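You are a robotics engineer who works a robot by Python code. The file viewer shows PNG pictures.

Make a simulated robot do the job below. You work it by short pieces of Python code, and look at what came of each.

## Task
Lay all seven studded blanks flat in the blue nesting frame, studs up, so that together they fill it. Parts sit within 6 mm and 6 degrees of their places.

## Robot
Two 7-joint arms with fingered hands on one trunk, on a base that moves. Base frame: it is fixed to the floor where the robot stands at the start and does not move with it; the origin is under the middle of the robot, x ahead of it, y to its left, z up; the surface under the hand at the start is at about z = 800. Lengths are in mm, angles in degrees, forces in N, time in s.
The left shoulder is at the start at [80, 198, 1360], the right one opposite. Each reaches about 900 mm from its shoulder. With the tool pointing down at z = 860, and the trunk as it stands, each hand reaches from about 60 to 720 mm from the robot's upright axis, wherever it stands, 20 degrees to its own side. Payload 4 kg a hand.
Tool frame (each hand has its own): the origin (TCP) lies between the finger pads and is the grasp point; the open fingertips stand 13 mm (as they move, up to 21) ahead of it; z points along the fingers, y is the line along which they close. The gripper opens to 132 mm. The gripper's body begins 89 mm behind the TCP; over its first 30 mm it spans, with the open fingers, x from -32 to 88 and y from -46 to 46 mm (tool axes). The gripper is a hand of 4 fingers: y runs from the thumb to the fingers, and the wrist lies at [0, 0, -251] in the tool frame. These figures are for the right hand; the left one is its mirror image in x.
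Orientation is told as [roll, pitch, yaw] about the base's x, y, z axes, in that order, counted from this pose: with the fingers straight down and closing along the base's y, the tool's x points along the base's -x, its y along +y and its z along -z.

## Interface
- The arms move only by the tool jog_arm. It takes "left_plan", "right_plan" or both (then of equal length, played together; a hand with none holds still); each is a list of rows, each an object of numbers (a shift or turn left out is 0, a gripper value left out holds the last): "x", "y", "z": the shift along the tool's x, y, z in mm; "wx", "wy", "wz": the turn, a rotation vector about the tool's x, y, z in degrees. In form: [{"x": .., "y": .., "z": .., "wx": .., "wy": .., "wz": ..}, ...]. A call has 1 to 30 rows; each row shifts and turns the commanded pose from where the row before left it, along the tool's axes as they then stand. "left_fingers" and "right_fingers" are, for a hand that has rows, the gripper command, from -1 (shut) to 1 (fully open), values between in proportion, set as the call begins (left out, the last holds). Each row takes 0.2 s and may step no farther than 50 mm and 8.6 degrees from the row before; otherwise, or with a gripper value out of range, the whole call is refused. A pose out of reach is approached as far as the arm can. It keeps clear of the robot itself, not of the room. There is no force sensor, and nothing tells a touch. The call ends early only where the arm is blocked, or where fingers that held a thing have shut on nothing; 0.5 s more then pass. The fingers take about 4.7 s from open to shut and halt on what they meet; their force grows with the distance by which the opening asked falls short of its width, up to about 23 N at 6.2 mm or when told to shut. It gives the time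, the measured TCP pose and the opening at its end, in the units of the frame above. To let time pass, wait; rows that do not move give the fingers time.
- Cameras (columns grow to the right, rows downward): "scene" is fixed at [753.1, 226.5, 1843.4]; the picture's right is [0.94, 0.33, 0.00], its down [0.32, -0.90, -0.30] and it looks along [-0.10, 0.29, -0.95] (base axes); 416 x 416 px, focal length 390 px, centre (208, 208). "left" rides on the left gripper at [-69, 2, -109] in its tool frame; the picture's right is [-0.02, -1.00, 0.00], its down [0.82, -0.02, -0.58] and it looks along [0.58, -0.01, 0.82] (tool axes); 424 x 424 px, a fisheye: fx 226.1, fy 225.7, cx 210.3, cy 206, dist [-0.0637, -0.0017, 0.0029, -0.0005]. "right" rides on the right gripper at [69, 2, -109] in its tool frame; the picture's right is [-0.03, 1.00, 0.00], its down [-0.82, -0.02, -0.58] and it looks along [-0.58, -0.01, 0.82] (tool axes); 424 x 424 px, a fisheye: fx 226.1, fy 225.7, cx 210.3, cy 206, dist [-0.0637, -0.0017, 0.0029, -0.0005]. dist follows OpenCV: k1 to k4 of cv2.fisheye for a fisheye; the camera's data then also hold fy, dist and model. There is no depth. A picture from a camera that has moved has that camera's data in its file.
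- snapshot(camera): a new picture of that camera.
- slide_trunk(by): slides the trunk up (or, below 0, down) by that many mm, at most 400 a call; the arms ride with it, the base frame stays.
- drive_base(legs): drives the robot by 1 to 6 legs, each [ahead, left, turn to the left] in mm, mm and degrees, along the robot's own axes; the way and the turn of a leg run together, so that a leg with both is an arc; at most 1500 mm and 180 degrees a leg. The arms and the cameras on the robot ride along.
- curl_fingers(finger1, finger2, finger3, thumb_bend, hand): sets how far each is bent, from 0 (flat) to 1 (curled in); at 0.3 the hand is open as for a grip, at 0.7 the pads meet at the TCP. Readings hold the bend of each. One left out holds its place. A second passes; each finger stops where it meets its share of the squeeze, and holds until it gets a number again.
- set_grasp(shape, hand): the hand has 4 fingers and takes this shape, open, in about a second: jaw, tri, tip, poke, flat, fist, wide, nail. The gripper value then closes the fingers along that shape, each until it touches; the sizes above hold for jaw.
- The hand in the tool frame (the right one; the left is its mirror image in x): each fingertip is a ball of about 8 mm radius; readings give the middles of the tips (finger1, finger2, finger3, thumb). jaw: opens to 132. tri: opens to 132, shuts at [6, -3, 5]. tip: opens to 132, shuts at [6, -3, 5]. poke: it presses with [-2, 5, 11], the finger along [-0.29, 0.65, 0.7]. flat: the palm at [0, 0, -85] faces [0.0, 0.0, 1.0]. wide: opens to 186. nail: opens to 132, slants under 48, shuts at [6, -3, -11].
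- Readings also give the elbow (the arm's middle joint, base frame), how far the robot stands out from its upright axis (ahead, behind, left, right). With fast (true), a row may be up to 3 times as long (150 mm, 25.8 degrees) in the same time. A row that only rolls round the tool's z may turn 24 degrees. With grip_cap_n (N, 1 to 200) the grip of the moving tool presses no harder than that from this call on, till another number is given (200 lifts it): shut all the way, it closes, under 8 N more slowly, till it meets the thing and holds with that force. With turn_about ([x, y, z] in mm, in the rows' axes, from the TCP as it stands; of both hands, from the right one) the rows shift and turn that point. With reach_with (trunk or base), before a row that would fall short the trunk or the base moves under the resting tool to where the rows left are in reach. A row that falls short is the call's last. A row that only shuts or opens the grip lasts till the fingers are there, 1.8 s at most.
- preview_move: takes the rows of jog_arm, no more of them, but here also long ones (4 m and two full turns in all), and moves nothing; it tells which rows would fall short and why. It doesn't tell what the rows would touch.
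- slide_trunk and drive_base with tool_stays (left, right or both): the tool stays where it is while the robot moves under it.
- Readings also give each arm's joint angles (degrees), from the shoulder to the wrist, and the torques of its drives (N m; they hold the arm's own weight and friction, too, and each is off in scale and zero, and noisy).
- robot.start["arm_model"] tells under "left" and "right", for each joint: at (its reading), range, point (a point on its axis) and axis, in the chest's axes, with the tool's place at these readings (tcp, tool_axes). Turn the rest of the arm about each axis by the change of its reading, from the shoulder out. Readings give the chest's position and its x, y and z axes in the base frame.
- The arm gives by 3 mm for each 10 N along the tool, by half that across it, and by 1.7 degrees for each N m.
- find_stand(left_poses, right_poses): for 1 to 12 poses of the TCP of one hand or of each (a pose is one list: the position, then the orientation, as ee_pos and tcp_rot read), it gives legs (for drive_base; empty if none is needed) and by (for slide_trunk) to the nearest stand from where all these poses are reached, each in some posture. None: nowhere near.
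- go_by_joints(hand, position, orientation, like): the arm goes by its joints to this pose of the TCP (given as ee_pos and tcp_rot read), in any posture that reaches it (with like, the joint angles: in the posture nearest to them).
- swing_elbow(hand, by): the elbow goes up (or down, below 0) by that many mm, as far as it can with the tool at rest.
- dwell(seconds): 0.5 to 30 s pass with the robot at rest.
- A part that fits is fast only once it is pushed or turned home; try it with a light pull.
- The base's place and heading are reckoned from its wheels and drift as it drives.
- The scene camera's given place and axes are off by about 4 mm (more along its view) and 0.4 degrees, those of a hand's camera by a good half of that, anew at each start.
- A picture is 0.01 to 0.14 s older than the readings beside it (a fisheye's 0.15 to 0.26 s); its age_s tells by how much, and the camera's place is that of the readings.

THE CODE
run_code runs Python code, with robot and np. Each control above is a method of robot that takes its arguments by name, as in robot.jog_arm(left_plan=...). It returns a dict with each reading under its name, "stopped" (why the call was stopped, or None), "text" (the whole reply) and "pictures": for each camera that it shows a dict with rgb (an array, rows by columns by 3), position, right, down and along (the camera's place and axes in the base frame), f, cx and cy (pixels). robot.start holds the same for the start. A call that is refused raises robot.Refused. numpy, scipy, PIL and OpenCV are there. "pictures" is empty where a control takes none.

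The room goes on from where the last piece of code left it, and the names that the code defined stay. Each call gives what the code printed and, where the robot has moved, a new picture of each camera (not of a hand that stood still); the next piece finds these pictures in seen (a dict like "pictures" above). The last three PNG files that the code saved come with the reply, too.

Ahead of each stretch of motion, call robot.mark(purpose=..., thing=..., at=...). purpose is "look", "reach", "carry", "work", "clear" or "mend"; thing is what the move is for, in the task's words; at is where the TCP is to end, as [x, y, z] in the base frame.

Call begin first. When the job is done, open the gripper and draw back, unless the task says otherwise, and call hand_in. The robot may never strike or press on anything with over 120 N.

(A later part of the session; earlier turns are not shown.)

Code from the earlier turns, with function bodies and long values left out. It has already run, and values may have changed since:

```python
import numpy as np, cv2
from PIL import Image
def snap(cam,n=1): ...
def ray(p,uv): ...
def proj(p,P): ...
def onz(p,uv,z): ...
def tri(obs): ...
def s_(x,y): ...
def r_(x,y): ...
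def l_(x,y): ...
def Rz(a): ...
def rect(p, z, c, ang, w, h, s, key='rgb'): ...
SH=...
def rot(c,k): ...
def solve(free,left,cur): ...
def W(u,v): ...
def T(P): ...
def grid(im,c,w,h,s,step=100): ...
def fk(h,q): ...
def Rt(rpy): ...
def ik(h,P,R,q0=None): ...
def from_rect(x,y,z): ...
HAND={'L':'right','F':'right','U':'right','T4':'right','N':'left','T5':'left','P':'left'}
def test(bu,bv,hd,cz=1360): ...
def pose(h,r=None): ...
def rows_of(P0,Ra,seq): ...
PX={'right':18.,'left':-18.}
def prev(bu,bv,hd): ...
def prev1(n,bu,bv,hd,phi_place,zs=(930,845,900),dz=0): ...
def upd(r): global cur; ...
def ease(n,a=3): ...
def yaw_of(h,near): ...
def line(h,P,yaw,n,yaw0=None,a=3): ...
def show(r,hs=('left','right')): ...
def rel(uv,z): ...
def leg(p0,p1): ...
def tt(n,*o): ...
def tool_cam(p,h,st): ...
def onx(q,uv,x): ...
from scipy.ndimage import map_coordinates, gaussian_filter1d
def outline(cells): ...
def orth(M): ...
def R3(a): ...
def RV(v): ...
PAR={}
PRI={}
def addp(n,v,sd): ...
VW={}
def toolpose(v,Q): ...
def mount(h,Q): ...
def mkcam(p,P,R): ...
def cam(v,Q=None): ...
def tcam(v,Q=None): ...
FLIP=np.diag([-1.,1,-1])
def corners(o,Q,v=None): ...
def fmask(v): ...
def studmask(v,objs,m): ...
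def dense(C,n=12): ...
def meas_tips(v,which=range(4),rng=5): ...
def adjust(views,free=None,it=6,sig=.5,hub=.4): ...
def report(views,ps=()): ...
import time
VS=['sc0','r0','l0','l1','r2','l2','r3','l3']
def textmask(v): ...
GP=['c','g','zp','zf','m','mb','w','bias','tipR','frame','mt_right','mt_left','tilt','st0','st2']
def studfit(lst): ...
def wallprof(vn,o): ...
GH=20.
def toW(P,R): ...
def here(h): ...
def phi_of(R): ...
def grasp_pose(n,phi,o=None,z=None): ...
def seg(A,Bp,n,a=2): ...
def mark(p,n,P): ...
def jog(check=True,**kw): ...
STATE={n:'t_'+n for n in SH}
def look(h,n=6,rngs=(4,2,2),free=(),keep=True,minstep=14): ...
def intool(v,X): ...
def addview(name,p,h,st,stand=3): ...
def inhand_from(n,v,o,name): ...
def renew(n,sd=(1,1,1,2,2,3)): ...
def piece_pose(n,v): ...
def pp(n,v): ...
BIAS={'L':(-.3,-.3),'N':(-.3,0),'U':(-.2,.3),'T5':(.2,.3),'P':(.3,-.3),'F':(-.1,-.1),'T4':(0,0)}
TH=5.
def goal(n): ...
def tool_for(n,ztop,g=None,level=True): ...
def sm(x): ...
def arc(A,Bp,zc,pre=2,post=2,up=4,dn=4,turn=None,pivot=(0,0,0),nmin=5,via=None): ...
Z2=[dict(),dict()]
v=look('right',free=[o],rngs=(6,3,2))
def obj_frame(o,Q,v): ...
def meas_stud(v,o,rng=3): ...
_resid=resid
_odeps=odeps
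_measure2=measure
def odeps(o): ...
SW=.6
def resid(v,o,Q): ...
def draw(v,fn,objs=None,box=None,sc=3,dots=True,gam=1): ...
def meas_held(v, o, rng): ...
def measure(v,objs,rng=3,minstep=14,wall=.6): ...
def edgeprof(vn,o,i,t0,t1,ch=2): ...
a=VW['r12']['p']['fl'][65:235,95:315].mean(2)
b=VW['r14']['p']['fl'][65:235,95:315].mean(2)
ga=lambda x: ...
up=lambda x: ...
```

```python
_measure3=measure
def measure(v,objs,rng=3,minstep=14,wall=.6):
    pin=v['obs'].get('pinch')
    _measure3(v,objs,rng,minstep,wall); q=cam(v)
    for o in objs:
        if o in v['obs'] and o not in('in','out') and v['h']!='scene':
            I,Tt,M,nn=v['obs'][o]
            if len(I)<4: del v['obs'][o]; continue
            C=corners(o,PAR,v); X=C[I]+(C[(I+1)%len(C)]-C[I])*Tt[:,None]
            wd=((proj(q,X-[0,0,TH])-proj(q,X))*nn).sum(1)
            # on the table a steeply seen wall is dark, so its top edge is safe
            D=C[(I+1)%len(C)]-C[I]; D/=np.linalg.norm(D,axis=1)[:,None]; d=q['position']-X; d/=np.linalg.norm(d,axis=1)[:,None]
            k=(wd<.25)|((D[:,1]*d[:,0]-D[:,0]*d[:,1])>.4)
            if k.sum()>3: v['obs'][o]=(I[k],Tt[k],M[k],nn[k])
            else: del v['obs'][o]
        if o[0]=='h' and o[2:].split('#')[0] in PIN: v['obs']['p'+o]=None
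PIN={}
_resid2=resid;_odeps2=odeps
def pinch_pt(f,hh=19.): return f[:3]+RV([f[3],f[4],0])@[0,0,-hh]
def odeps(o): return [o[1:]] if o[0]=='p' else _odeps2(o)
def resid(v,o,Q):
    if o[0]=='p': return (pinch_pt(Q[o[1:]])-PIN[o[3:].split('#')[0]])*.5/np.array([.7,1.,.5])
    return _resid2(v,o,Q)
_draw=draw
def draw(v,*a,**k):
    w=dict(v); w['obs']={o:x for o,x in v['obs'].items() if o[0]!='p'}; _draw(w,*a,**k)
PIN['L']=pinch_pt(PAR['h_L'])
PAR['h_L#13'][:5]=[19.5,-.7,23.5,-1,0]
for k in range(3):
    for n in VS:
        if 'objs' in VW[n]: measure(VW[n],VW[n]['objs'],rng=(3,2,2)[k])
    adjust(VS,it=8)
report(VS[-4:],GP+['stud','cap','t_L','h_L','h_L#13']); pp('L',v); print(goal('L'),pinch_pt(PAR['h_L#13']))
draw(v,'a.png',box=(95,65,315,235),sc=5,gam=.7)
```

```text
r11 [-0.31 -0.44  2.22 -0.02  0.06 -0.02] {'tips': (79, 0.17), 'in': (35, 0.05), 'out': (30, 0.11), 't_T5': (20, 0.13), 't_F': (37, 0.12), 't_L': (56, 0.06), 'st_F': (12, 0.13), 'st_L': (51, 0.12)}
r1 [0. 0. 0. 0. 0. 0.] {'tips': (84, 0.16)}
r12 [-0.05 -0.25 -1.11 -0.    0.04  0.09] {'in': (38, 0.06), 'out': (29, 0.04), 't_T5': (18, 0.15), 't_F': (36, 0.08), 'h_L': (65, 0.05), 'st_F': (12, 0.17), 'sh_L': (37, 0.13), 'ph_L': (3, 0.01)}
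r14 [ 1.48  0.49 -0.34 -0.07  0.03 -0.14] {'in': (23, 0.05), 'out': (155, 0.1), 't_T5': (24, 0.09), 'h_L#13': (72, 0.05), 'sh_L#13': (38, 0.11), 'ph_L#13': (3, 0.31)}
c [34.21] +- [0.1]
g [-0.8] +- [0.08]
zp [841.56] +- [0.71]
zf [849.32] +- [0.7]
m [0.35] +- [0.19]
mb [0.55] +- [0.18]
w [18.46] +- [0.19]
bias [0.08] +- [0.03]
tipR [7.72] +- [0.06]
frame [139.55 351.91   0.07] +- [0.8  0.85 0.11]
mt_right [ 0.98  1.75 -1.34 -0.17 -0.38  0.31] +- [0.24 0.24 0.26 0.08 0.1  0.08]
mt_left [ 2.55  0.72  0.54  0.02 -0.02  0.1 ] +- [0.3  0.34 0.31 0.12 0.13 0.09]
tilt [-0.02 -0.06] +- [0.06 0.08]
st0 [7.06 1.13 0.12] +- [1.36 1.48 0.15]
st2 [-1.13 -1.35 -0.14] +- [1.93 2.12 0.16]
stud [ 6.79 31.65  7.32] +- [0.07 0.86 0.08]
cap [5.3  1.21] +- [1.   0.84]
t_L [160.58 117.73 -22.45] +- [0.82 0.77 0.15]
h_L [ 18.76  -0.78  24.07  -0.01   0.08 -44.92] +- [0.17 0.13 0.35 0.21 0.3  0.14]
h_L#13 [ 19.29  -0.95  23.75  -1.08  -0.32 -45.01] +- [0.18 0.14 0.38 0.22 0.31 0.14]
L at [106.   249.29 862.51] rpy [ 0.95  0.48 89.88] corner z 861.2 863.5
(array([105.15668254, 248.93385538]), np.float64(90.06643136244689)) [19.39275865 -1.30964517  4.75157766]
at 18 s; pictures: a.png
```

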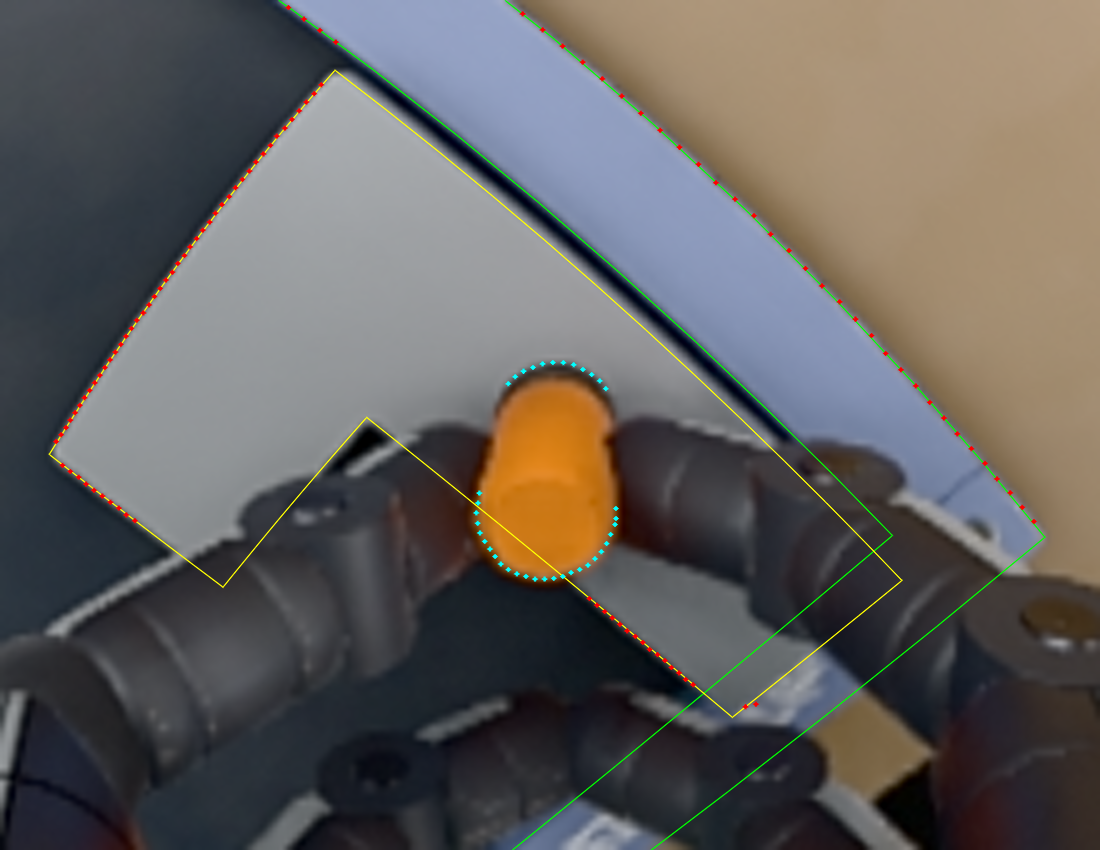

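```python
def lower(n,v,ztop,nrows=2,first=None):
    h=HAND[n]; A=toolpose(v,PAR); G=tool_for(n,ztop)
    if first is None: seq=seg(A,G,nrows)
    else: M=tool_for(n,first); seq=seg(A,M,1)+seg(M,G,nrows)
    jog(**{h+'_plan':rows_of(*A,seq)+Z2})
    o=renew(n); v=look(h,free=[o],rngs=(3,2,2)); pp(n,v); P,R=toolpose(v,PAR)
    print('goal',goal(n),'tool err',(P-G[0]).round(2),(phi_of(R)-phi_of(G[1])).round(2)); return v
v=lower('L',v,PAR['zf'][0]+TH+1.5)
draw(v,'a.png',box=(75,45,335,255),sc=4,gam=.7)
```

```text
t 18.6 stopped None base [356.0, 343.6, 28.4] chest [354.8, 346.7, 1362.9]
right [593.8, 406.2, 880.2] uv [ 91.6 260.6] [-1.1, 0.1, 159.3] gap 5.9 q [-41.6, -51.9, 50.5, 106.1, 132.5, 130.4, -46.6] 
  tips [[18.3, 10.4, 4.9], [-17.8, 5.5, 4.2], [-17.8, -5.4, 3.8], [18.0, -12.6, 5.1]] tq [-0.73, 0.57, 8.89, 8.7, 0.06, -0.13, 0.23]
r16 [-0.35  0.42 -0.26 -0.09  0.06 -0.02] {'in': (23, 0.04), 'out': (151, 0.09), 't_T5': (24, 0.08), 'h_L#15': (72, 0.05), 'sh_L#15': (38, 0.12), 'ph_L#15': (3, 0.31)}
h_L#15 [ 19.29  -0.95  23.74  -1.08  -0.36 -44.98] +- [0.1  0.1  0.27 0.19 0.23 0.11]
L at [104.96 248.3  855.77] rpy [ 0.12  0.03 89.96] corner z 855.6 855.9
goal (array([105.15668254, 248.93385538]), np.float64(90.06643136244689)) tool err [-0.13 -0.56 -0.04] [ 0.1  -0.02 -0.15]
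at 19 s; pictures: scene, right, a.png
```

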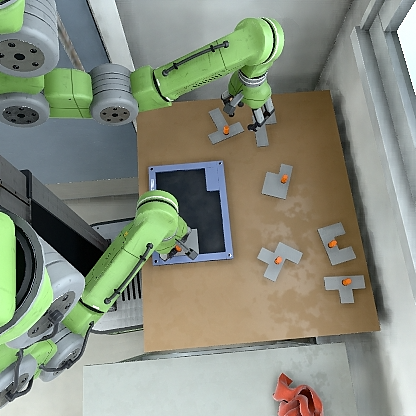

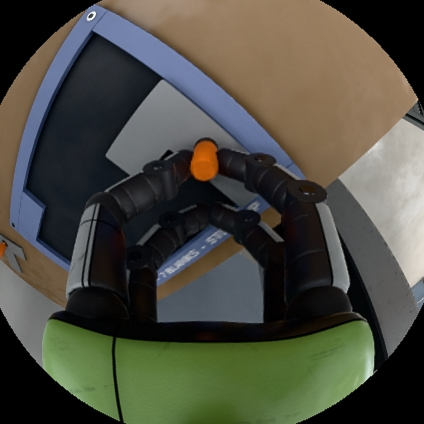

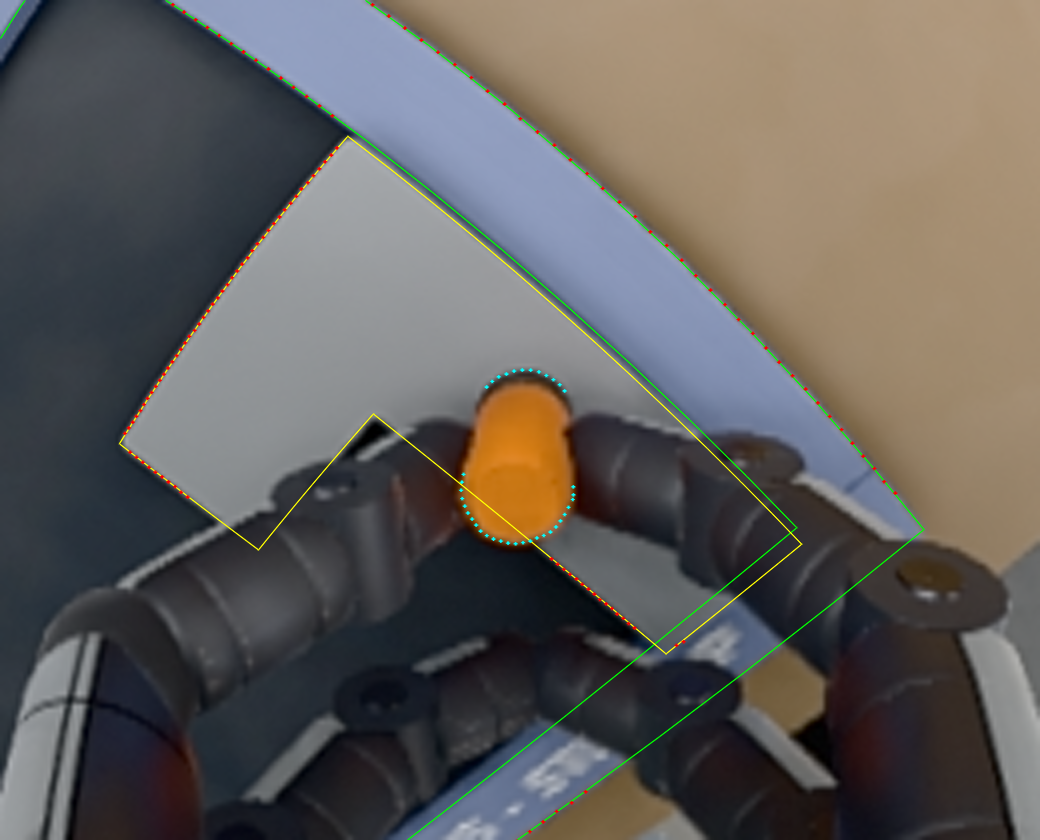

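```python
ZQ=lambda: PAR['zp'][0]+PAR['dq'][0]
v=lower('L',v,ZQ(),nrows=2,first=PAR['zf'][0]+TH+1.)
draw(v,'a.png',box=(75,45,335,255),sc=4,gam=.7)
```

```text
t 19.7 stopped None base [356.0, 343.6, 28.4] chest [354.8, 346.7, 1362.9]
right [592.6, 407.5, 873.3] uv [ 91.1 262.3] [-1.0, 0.4, 159.4] gap 5.9 q [-41.8, -50.8, 49.0, 105.6, 133.5, 128.7, -45.4] 
  tips [[18.3, 10.4, 4.9], [-17.8, 5.5, 4.2], [-17.8, -5.4, 3.8], [18.0, -12.6, 5.1]] tq [-0.07, -0.1, 8.99, 9.39, 0.17, -0.24, 0.25]
r18 [ 1.07  0.19 -1.24 -0.11  0.02 -0.06] {'in': (23, 0.04), 'out': (148, 0.09), 't_T5': (22, 0.12), 'h_L#17': (71, 0.05), 'sh_L#17': (38, 0.13), 'ph_L#17': (3, 0.32)}
h_L#17 [ 19.35  -0.96  23.74  -0.84  -0.11 -44.93] +- [0.1  0.1  0.26 0.19 0.23 0.11]
L at [105.79 249.33 848.12] rpy [-0.3   0.14 90.05] corner z 847.8 848.4
goal (array([105.15668254, 248.93385538]), np.float64(90.06643136244689)) tool err [0.62 0.51 0.24] [ 0.13  0.06 -0.06]
at 20 s; pictures: scene, right, a.png
```

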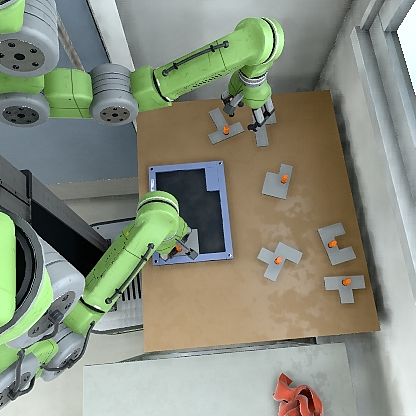

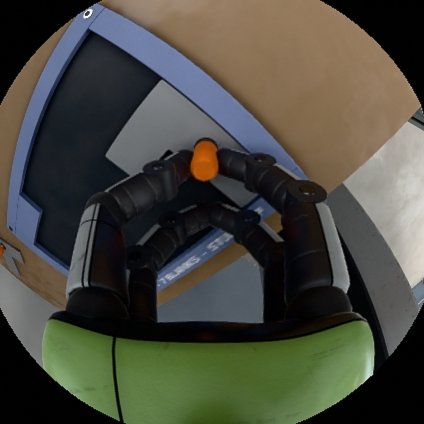

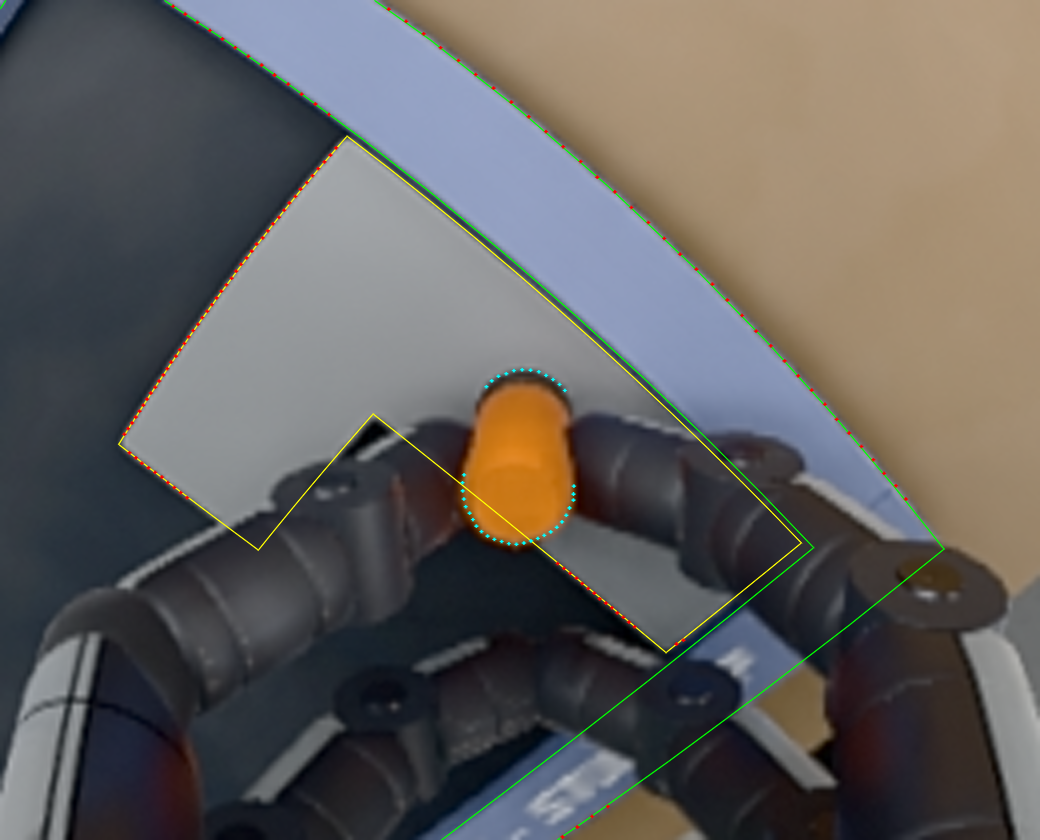

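```python
def com_phi(n,near):
    c=np.mean(SH[n],0); a=np.degrees(np.arctan2(c[1],c[0]))+PAR['t_'+n][2]-90
    return a+180*round((near-a)/180)
def placed(n,v):
    P,R=piece_pose(n,v); addp('q_'+n,[P[0],P[1],np.degrees(np.arctan2(R[1,0],R[0,0]))],[1.5,1.5,1.5]); STATE[n]='q_'+n
def nomerr(n):
    g=goal(n); f=PAR[STATE[n]]; return np.r_[f[:2]-g[0]+BIAS[n],(f[-1]-g[1]+180)%360-180].round(2)
phiN=com_phi('N',-135); G=grasp_pose('N',phiN); print(phiN,G[0])
A=here('left'); Gp=(G[0]+[0,0,28],G[1])
seq=seg(A,Gp,7,a=3)
for (P,R),s in zip(seq,ease(7,3)): P[:2]=A[0][:2]+(Gp[0]-A[0])[:2]*(1-(1-s)**1.6)
lp=rows_of(*A,seq)+Z2
mark('reach','N',G[0])
jog(left_plan=lp,right_plan=[dict() for _ in lp],right_fingers=-0.52,left_fingers=-0.52)
placed('L',v)
vr=look('right',free=['q_L','dq'],rngs=(3,2,2)); print(nomerr('L'))
vl=look('left'); print(intool(vl,[*PAR['t_N'][:2],PAR['zp'][0]+GH]))
draw(vr,'a.png',box=(75,45,335,255),sc=4,gam=.7); draw(vl,'b.png',sc=2)
```

```text
-133.12640098184968 [372.07295803 625.61463365 866.56031172]
t 21.6 stopped None base [356.0, 343.6, 28.4] chest [355.9, 345.6, 1360.4]
left [696.4, 855.5, 894.3] uv [370.7 627.4] [0.0, -0.3, -108.5] gap 31.8 q [10.6, 3.1, 50.4, 48.0, 45.1, -126.9, -12.6] 
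  tips [[-17.4, 23.5, 6.1], [17.7, 24.0, 4.8], [18.1, -23.5, 4.8], [-18.4, -22.2, 4.3]] tq [0.3, 8.72, 8.98, 7.27, -0.01, 0.23, 0.13]
right [592.1, 407.5, 873.6] uv [ 90.6 262.5] [-1.0, 0.3, 159.9] gap 32.1 q [-42.0, -52.0, 50.6, 104.9, 133.8, 128.3, -45.4] 
  tips [[18.3, 24.4, 5.2], [-18.4, 23.9, 4.5], [-17.6, -24.7, 4.8], [19.4, -24.4, 4.9]] tq [-0.22, -0.29, 8.43, 8.42, 0.04, 0.01, 0.12]
r19 [ 1.39  0.41 -0.84 -0.03  0.   -0.07] {'in': (47, 0.15), 'out': (148, 0.12), 't_T5': (22, 0.14), 'q_L': (56, 0.07), 'sq_L': (52, 0.19)}
q_L [105.86 249.36  89.95] +- [0.2  0.12 0.12]
dq [6.62] +- [0.24]
[ 0.4   0.13 -0.12]
l20 [ 1.7   0.08 -1.73 -0.12  0.09 -0.14] {'t_T5': (60, 0.09), 't_N': (84, 0.13), 't_P': (9, 0.08), 'st_T5': (43, 0.05), 'st_N': (42, 0.08)}
[-19.16247945   0.95997258  32.04161571]
at 22 s; pictures: scene, right, left, a.png, b.png
```

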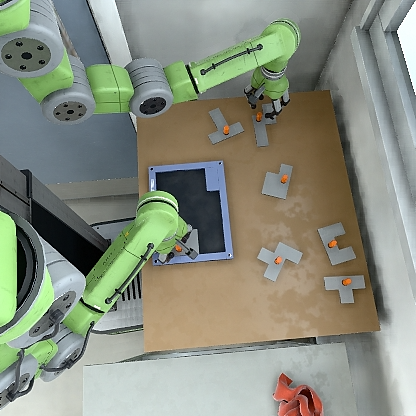

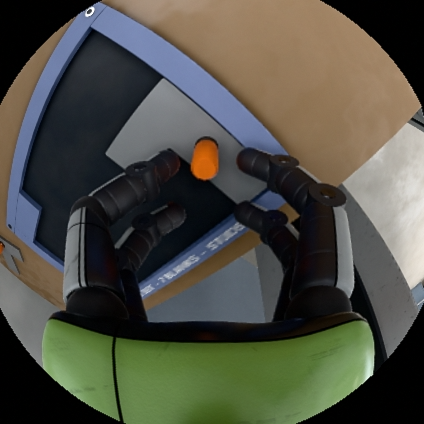

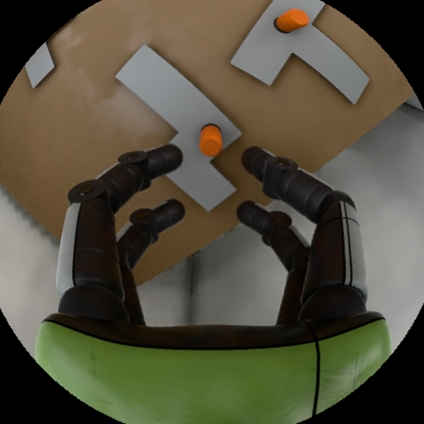

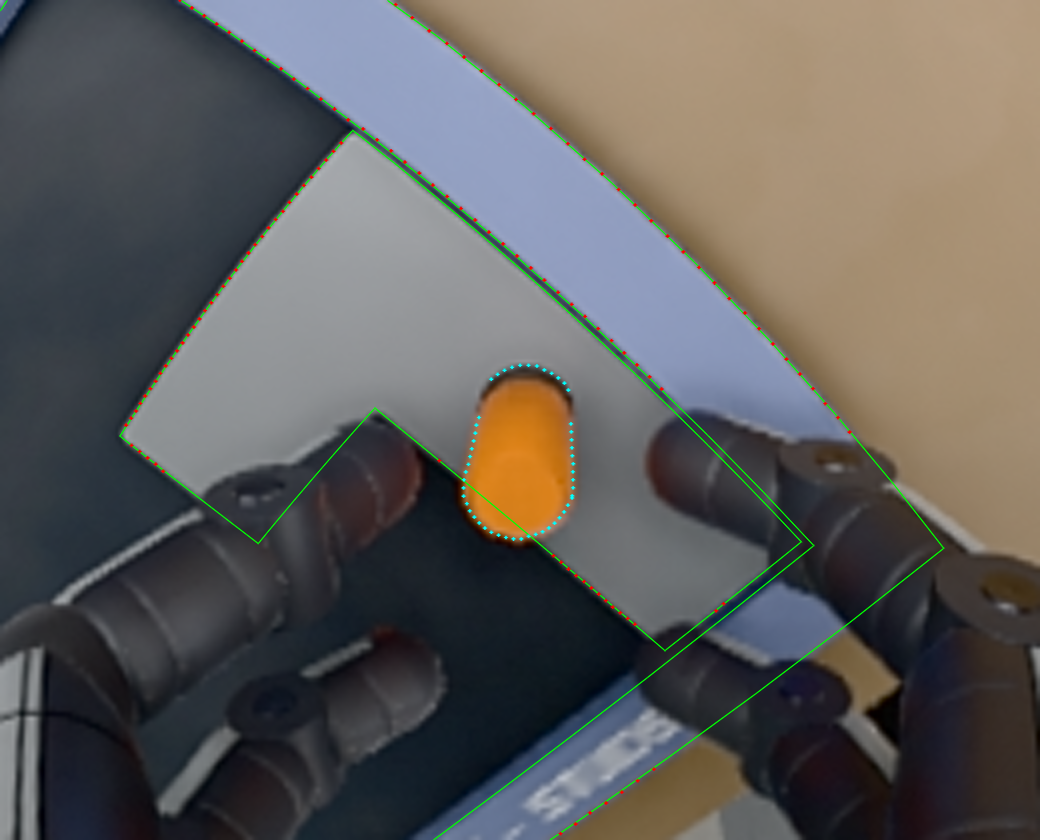

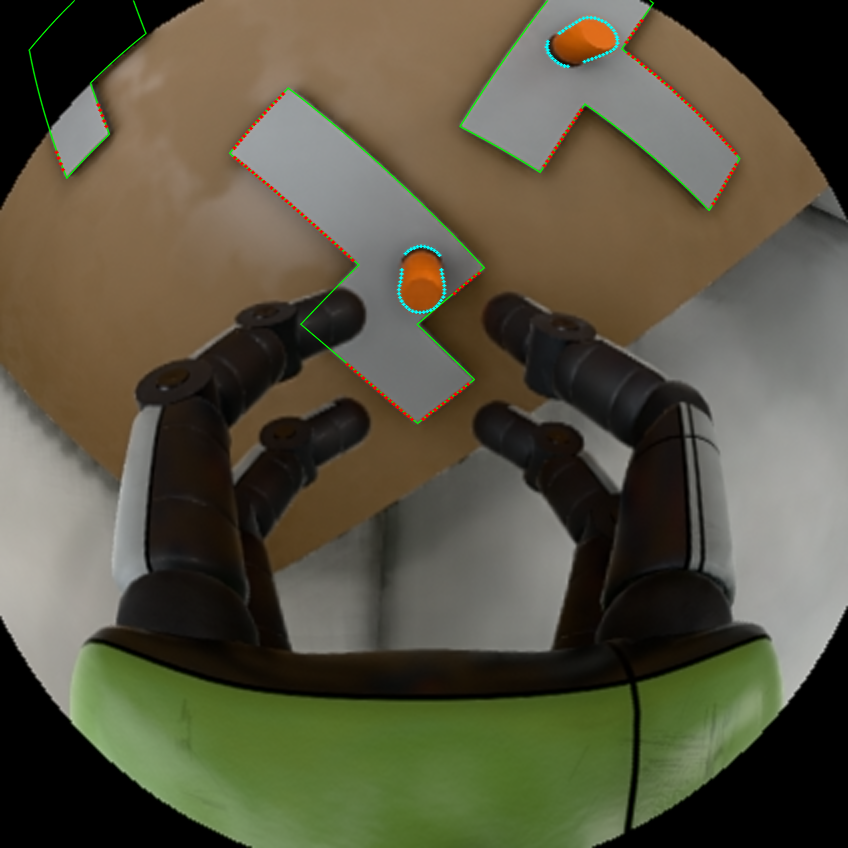

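```python
meas_tips(vl,rng=3); adjust(VS,it=6); report([],['c','g','m','zp','zf','dq','frame','mt_right','mt_left','t_N','t_U','q_L'])
def pad(a,b):
    n=max(len(a),len(b)); return a+[dict() for _ in range(n-len(a))],b+[dict() for _ in range(n-len(b))]
def pre(n,near,dz=26):
    G=grasp_pose(n,com_phi(n,near)); return (G[0]+[0,0,dz],G[1])
A=toolpose(vr,PAR); Gp=pre('U',103)
rp=rows_of(*A,arc(A,Gp,922,pre=2,post=0,up=3,dn=4))+Z2
Al=toolpose(vl,PAR); G=grasp_pose('N',com_phi('N',-135))
lp,rp=pad(rows_of(*Al,seg(Al,G,3)),rp)
mark('reach','U',Gp[0])
jog(left_plan=lp,right_plan=rp)
vr=look('right',free=['t_U','t_T4']); vl=look('left')
def studtool(n,v): return intool(v,[*PAR[STATE[n]][:2],PAR['zp'][0]+GH]).round(2)
print(studtool('U',vr),studtool('N',vl))
draw(vr,'a.png',sc=2); draw(vl,'b.png',sc=2)
```

```text
c [34.18] +- [0.07]
g [-0.76] +- [0.06]
m [0.48] +- [0.15]
zp [841.97] +- [0.47]
zf [849.76] +- [0.47]
dq [6.6] +- [0.3]
frame [138.88 351.78   0.15] +- [0.47 0.48 0.08]
mt_right [ 1.    1.61 -1.26 -0.22 -0.42  0.27] +- [0.21 0.19 0.23 0.06 0.08 0.07]
mt_left [ 2.71  0.62  0.69  0.   -0.03  0.11] +- [0.26 0.27 0.28 0.1  0.11 0.08]
t_N [358.81 612.67   1.81] +- [0.72 0.81 0.12]
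t_U [500.98 226.98  12.54] +- [0.87 0.73 0.46]
q_L [105.43 249.25  90.02] +- [0.5  0.47 0.15]
t 25.2 stopped None base [356.0, 343.6, 28.4] chest [357.9, 347.3, 1360.3]
left [699.3, 854.2, 867.3] uv [372.8 625. ] [-0.4, 0.1, -108.6] gap 31.8 q [10.2, 3.9, 46.3, 48.1, 41.3, -121.4, -15.7] 
  tips [[-17.4, 23.5, 6.1], [17.7, 24.0, 4.8], [18.1, -23.5, 4.8], [-18.4, -22.2, 4.3]] tq [0.41, 8.38, 8.92, 7.08, 0.19, 0.01, 0.21]
right [969.4, 557.5, 894.1] uv [496.2 243.2] [0.0, -0.2, 126.7] gap 32.4 q [-9.2, 35.6, 22.2, 35.6, 142.6, 114.0, -36.6] 
  tips [[18.3, 24.4, 5.2], [-18.4, 23.9, 4.5], [-17.6, -24.7, 4.8], [19.4, -24.4, 4.9]] tq [-0.24, 17.14, 13.94, 8.9, 0.19, -0.15, 0.24]
r21 [ 1.07 -0.18  0.14  0.05  0.05  0.1 ] {'in': (30, 0.05), 'out': (6, 0.15), 't_P': (24, 0.14), 't_F': (77, 0.07), 't_U': (148, 0.13), 't_T4': (38, 0.11), 'q_L': (13, 0.21), 'st_P': (31, 0.12), 'st_F': (42, 0.1), 'st_U': (43, 0.07), 'st_T4': (26, 0.07)}
t_U [500.79 227.48  12.44] +- [0.14 0.18 0.11]
t_T4 [518.95 129.3   -2.3 ] +- [0.2  0.25 0.33]
l22 [-1.25  1.44  0.04 -0.06 -0.14 -0.02] {'t_T5': (60, 0.09), 't_N': (75, 0.07), 'st_T5': (32, 0.05), 'st_N': (52, 0.11)}
[16.43 -0.61 31.97] [-18.68  -0.14   5.03]
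at 25 s; pictures: scene, right, left, a.png, b.png
```

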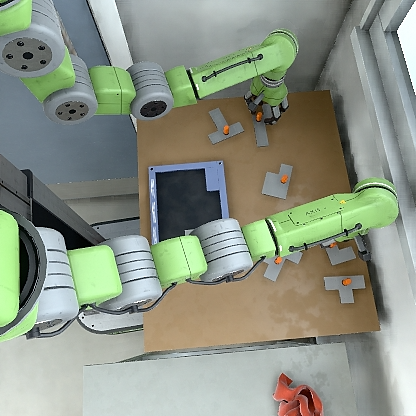

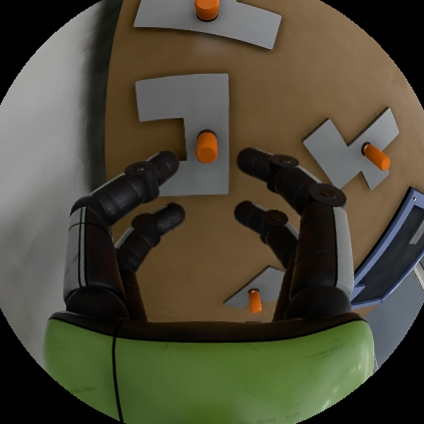

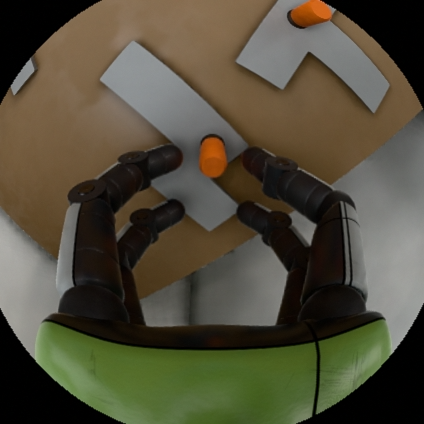

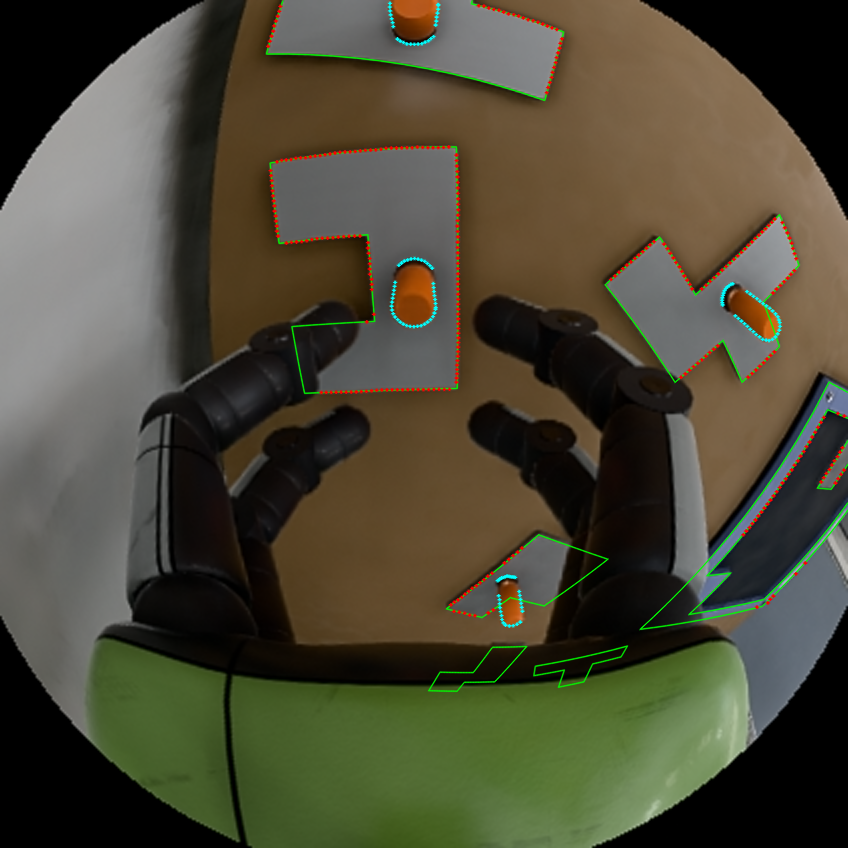

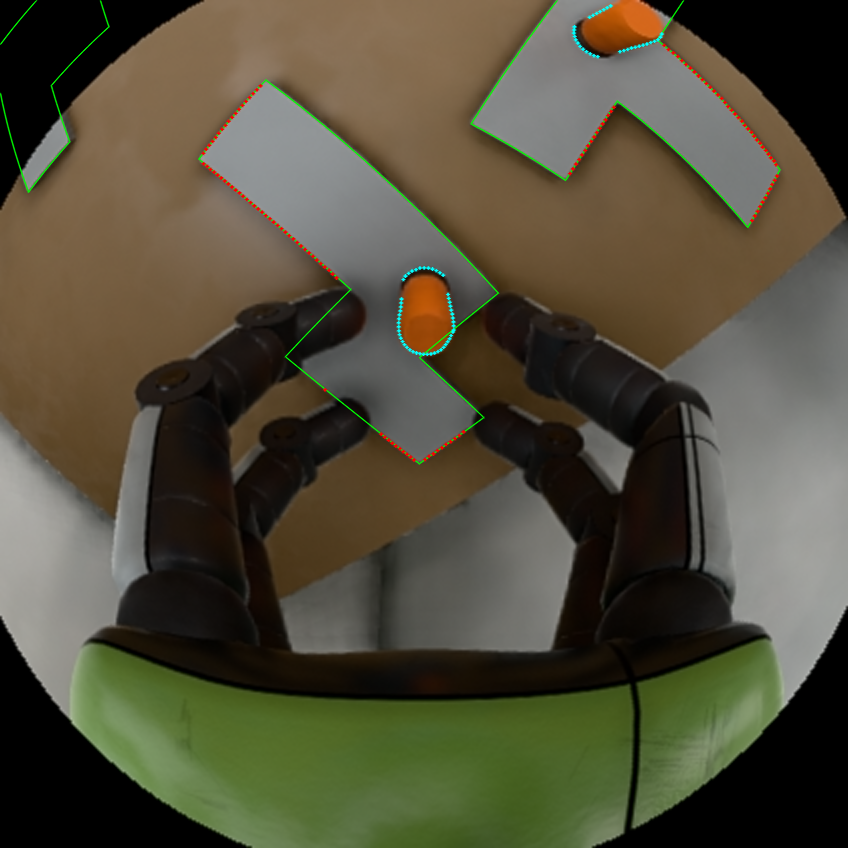

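```python
def grip(n,v):
    h=HAND[n]; e=studtool(n,v)[:2]-[PX[h],0]
    row=dict(x=float(e[0]),y=float(e[1])) if np.linalg.norm(e)>.6 else dict()
    mark('reach',n,toolpose(v,PAR)[0])
    jog(check=False,**{h+'_plan':[row]+[dict() for _ in range(7)],h+'_fingers':-1})
    inhand_from(n,v,STATE[n],'h_'+n); PAR['h_'+n][:2]=[PX[h],0]; PRI['h_'+n][1][3:5]=.7
    v=look(h,free=['h_'+n]); pp(n,v); PIN[n]=pinch_pt(PAR['h_'+n]); print('pinch',PIN[n].round(2)); return v
vl=grip('N',vl)
draw(vl,'a.png',box=(75,25,335,255),sc=4,gam=.7)
```

```text
t 28.9 stopped None base [356.0, 343.6, 28.4] chest [359.2, 348.7, 1360.6]
left [699.1, 854.3, 867.4] uv [372.7 625.2] [-0.3, 0.2, -108.7] gap 7.0 q [10.2, 3.7, 46.4, 48.2, 41.3, -121.4, -15.6] 
  tips [[-18.2, 9.8, 4.9], [18.5, 5.3, 4.0], [18.1, -5.2, 3.7], [-17.7, -12.7, 4.1]] tq [0.08, 9.24, 9.39, 7.71, 0.14, 0.08, 0.22]
l23 [-0.4   1.32 -0.69 -0.03 -0.06  0.03] {'t_T5': (60, 0.07), 'h_N': (73, 0.06), 'st_T5': (30, 0.04), 'sh_N': (38, 0.12)}
h_N [-19.79  -0.86  24.45  -0.05  -0.02 135.25] +- [0.18 0.16 0.54 0.36 0.3  0.19]
N at [358.26 612.47 841.88] rpy [0.19 0.   2.25] corner z 841.6 842.0
pinch [-19.78  -0.88   5.45]
at 29 s; pictures: scene, left, a.png
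```

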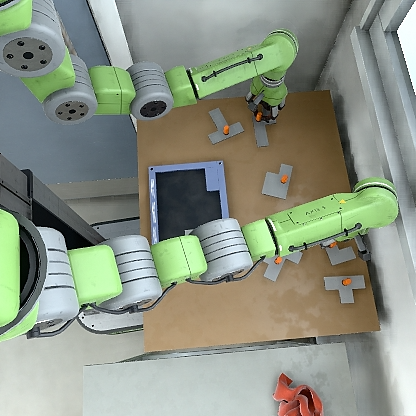

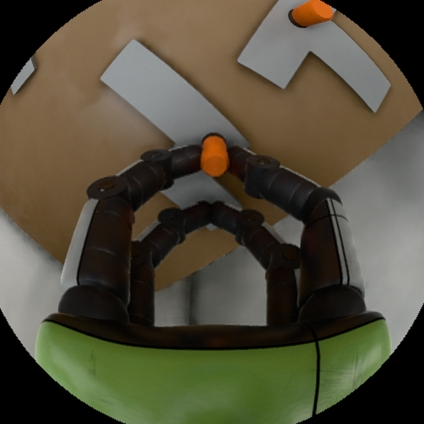

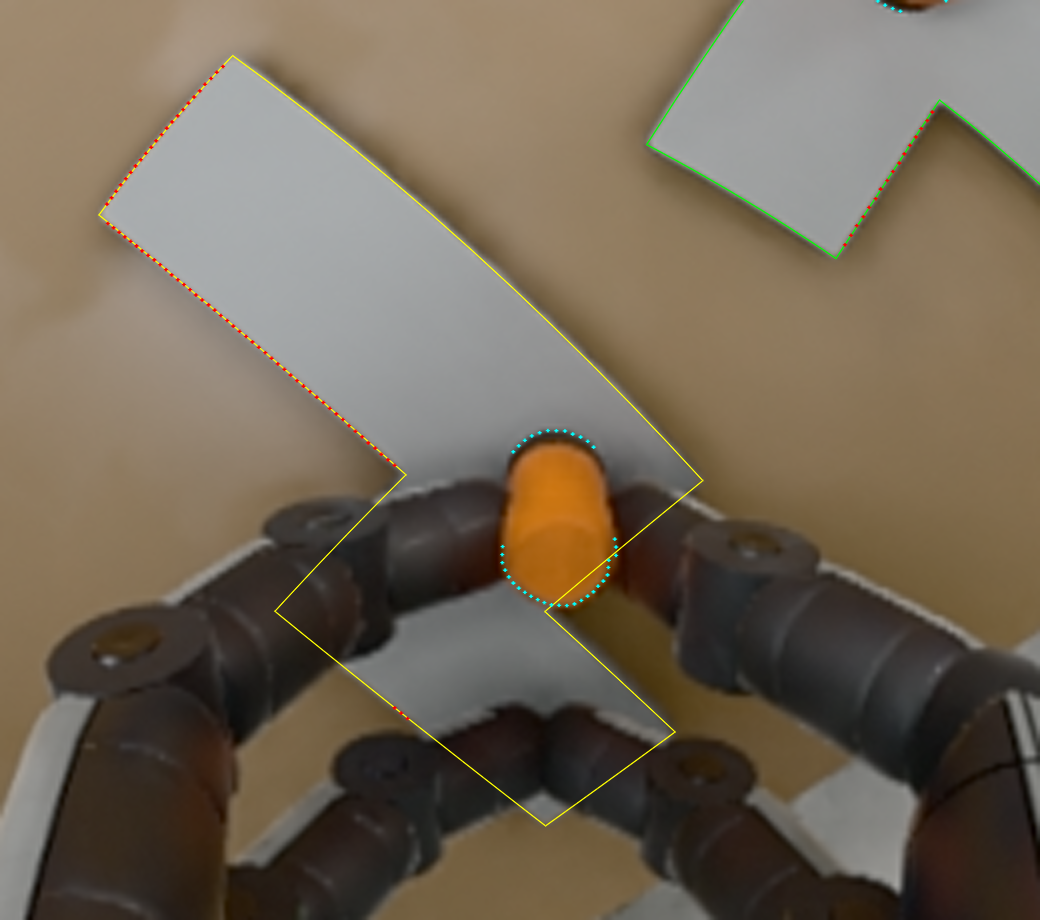

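```python
def carry(n,v,zc=924,dz=8,turn=None,via=None,post=2,**kw):
    h=HAND[n]; A=toolpose(v,PAR); G=tool_for(n,PAR['zf'][0]+TH+dz,level=False)
    seq=arc(A,G,zc,pre=2,post=post,pivot=(PX[h],0,0),turn=turn,via=via,**kw); print(len(seq),G[0].round(1),phi_of(G[1]).round(1))
    mark('carry',n,tool_for(n,ZQ())[0])
    jog(**{h+'_plan':rows_of(*A,seq)+Z2})
    o=renew(n,(2,2,2,5,5,5)); v=look(h,free=[o],rngs=(6,3,2)); pp(n,v); print('goal',goal(n),'pinch',pinch_pt(PAR[o]).round(2)); return v
vl=carry('N',vl)
draw(vl,'a.png',gam=.7)
```

```text
15 [ 84.8 399.1 887.2] [   0.     0.  -135.1]
t 33.0 stopped None base [356.0, 343.6, 28.4] chest [356.5, 347.6, 1359.4]
left [530.8, 527.7, 886.9] uv [ 84.5 397.3] [-0.1, 0.4, -110.6] gap 6.9 q [-37.8, -60.1, 61.7, 100.9, 45.5, -128.5, 34.6] 
  tips [[-18.2, 9.8, 4.9], [18.5, 5.3, 4.0], [18.1, -5.2, 3.7], [-17.7, -12.7, 4.1]] tq [0.54, 0.56, 6.06, 7.48, 0.14, 0.24, 0.13]
l25 [-1.76 -0.74  0.92  0.04  0.04 -0.03] {'in': (11, 0.06), 'out': (104, 0.11), 't_T5': (8, 0.08), 'h_N#24': (73, 0.06), 't_F': (5, 0.06), 't_U': (7, 0.2), 'q_L': (79, 0.06), 'sh_N#24': (39, 0.14), 'sq_L': (33, 0.07), 'ph_N#24': (3, 0.08)}
h_N#24 [-19.6   -1.37  24.31   1.98   0.46 135.15] +- [0.14 0.12 0.4  0.28 0.25 0.16]
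N at [ 67.14 384.   863.17] rpy [2.05 0.88 0.12] corner z 859.9 864.7
goal (array([ 70.1378621 , 385.77775861]), np.float64(0.14637376200693777)) pinch [-19.75  -0.72   5.32]
at 33 s; pictures: scene, left, a.png
```

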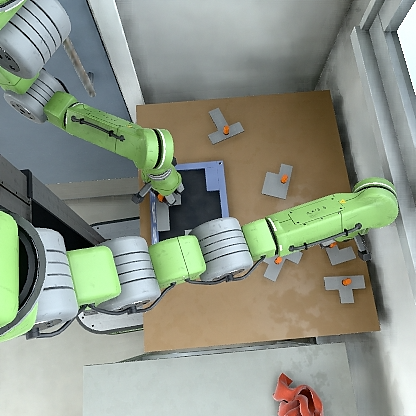

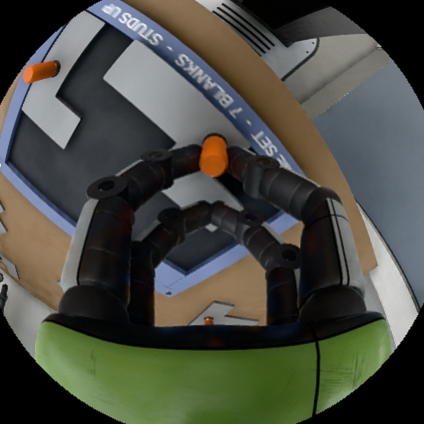

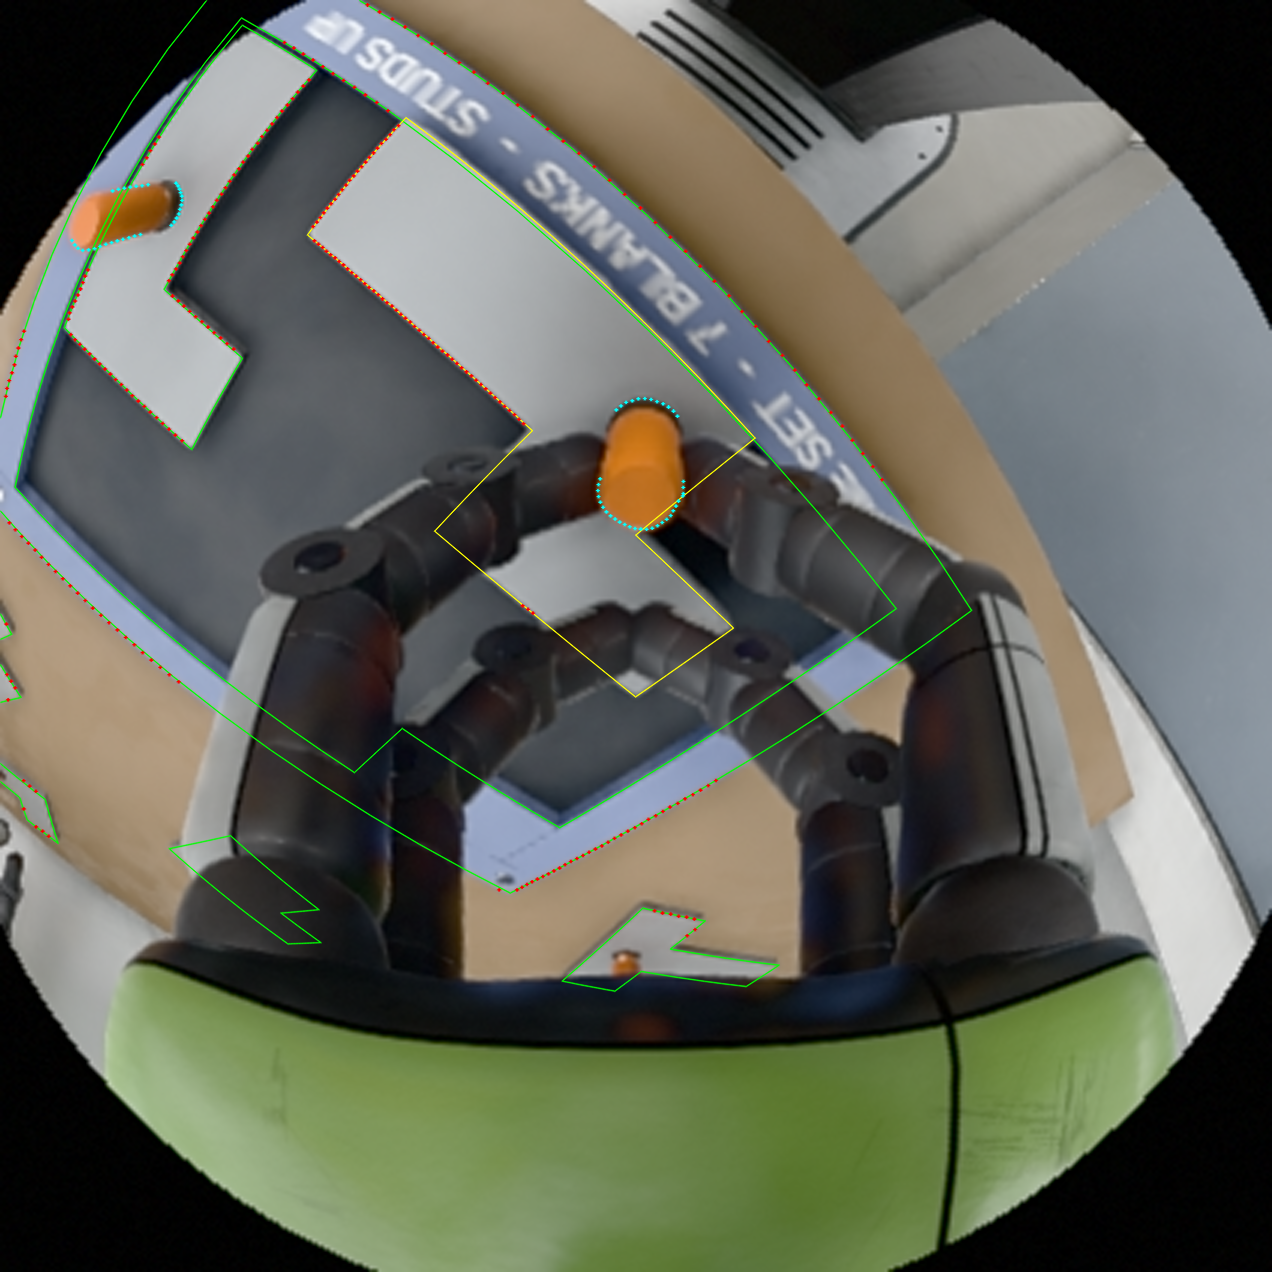

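```python
r=robot.snapshot(camera='left'); print({k:x for k,x in r.items() if k!='pictures'}); print(r['pictures']['left']['position'],vl['p']['position'])
o=renew('N'); vl=look('left',free=[o]); pp('N',vl)
adjust(VS,it=5); report([],['c','g','m','zp','zf','dq','frame','mt_left']); pp('N',vl); print(goal('N'))
```

```text
{'stopped': None, 'text': 'taken', 'taken': ''}
[506.4 461.7 994.8] [506.4 461.7 994.8]
l27 [-1.76 -0.74  0.92  0.04  0.04 -0.03] {'in': (11, 0.06), 'out': (104, 0.1), 't_T5': (8, 0.08), 'h_N#26': (73, 0.06), 't_F': (5, 0.05), 't_U': (7, 0.19), 'q_L': (78, 0.06), 'sh_N#26': (39, 0.11), 'sq_L': (33, 0.07), 'ph_N#26': (3, 0.08)}
h_N#26 [-19.6   -1.38  24.29   1.99   0.45 135.16] +- [0.13 0.12 0.37 0.27 0.25 0.16]
N at [ 67.13 384.01 863.19] rpy [2.05 0.89 0.12] corner z 859.9 864.7
c [34.12] +- [0.05]
g [-0.71] +- [0.04]
m [0.51] +- [0.11]
zp [842.01] +- [0.37]
zf [849.84] +- [0.37]
dq [6.34] +- [0.18]
frame [139.27 351.68   0.11] +- [0.36 0.37 0.06]
mt_left [ 2.65  0.46  0.78 -0.05 -0.    0.15] +- [0.21 0.22 0.24 0.08 0.08 0.07]
N at [ 67.65 384.14 862.95] rpy [1.97 0.91 0.03] corner z 859.8 864.4
(array([ 70.67276061, 385.66598662]), np.float64(0.10503499724509478))
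at 33 s; pictures: none, as the robot has not moved
```

```python
VS.remove('l25')
vl=lower('N',vl,PAR['zf'][0]+TH+1.5)
```

```text
t 33.9 stopped None base [356.0, 343.6, 28.4] chest [356.9, 346.4, 1356.0]
left [532.3, 530.3, 880.6] uv [ 86.9 399. ] [2.1, -0.4, -111.0] gap 6.9 q [-35.3, -58.3, 56.3, 105.0, 45.3, -126.0, 30.6] 
  tips [[-18.2, 9.8, 4.9], [18.5, 5.3, 4.0], [18.1, -5.2, 3.7], [-17.7, -12.7, 4.1]] tq [0.43, -0.16, 5.62, 7.62, 0.1, 0.26, 0.16]
l29 [-1.58  0.06 -1.77  0.22  0.4   0.22] {'in': (10, 0.09), 'out': (95, 0.11), 't_T5': (5, 0.23), 'h_N#28': (74, 0.05), 't_F': (5, 0.02), 't_U': (7, 0.07), 'q_L': (76, 0.06), 'sh_N#28': (39, 0.14), 'sq_L': (25, 0.11), 'ph_N#28': (3, 0.03)}
h_N#28 [-19.61  -1.51  24.21   2.08   0.48 135.08] +- [0.14 0.12 0.38 0.28 0.23 0.16]
N at [ 70.4  385.97 854.79] rpy [ 0.17  0.26 -0.01] corner z 854.5 854.9
goal (array([ 70.67276061, 385.66598662]), np.float64(0.10503499724509478)) tool err [-0.09  0.18 -1.64] [-0.17 -0.14 -0.12]
at 34 s; pictures: scene, left
```

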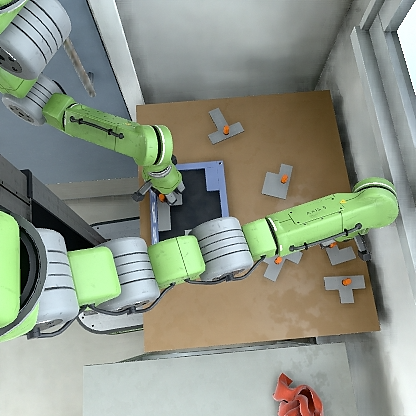

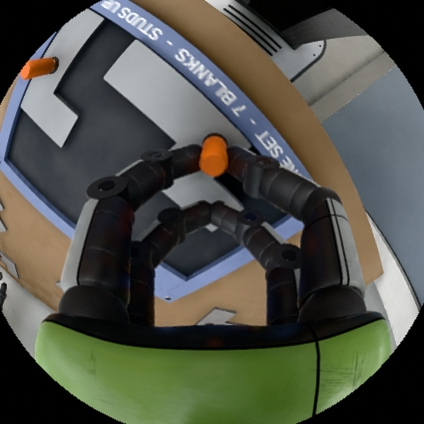

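```python
def settle(h):
    p0=None
    for i in range(10):
        p=robot.snapshot(camera=h)['pictures'][h]; k=np.r_[p['position'],p['along']]
        if p0 is not None and np.array_equal(k,p0): break
        p0=k; time.sleep(.25)
    return i
def relook(n):
    h=HAND[n]; print('settle',settle(h)); o=renew(n); v=look(h,free=[o],rngs=(3,2,2)); pp(n,v); print(goal(n)); return v
VS.remove('l29'); vl=relook('N')
draw(vl,'a.png',box=(75,25,335,255),sc=4,gam=.7)
```

```text
settle 1
l31 [-1.57  0.07 -1.77  0.22  0.4   0.22] {'in': (10, 0.09), 'out': (95, 0.1), 't_T5': (5, 0.23), 'h_N#30': (74, 0.06), 't_F': (5, 0.02), 't_U': (7, 0.07), 'q_L': (76, 0.07), 'sh_N#30': (39, 0.13), 'sq_L': (25, 0.11), 'ph_N#30': (3, 0.03)}
h_N#30 [-19.62  -1.51  24.19   2.09   0.5  135.08] +- [0.14 0.12 0.38 0.28 0.23 0.16]
N at [ 70.39 385.96 854.81] rpy [ 0.19  0.25 -0.  ] corner z 854.5 854.9
(array([ 70.67276061, 385.66598662]), np.float64(0.10503499724509478))
at 34 s; pictures: a.png
```

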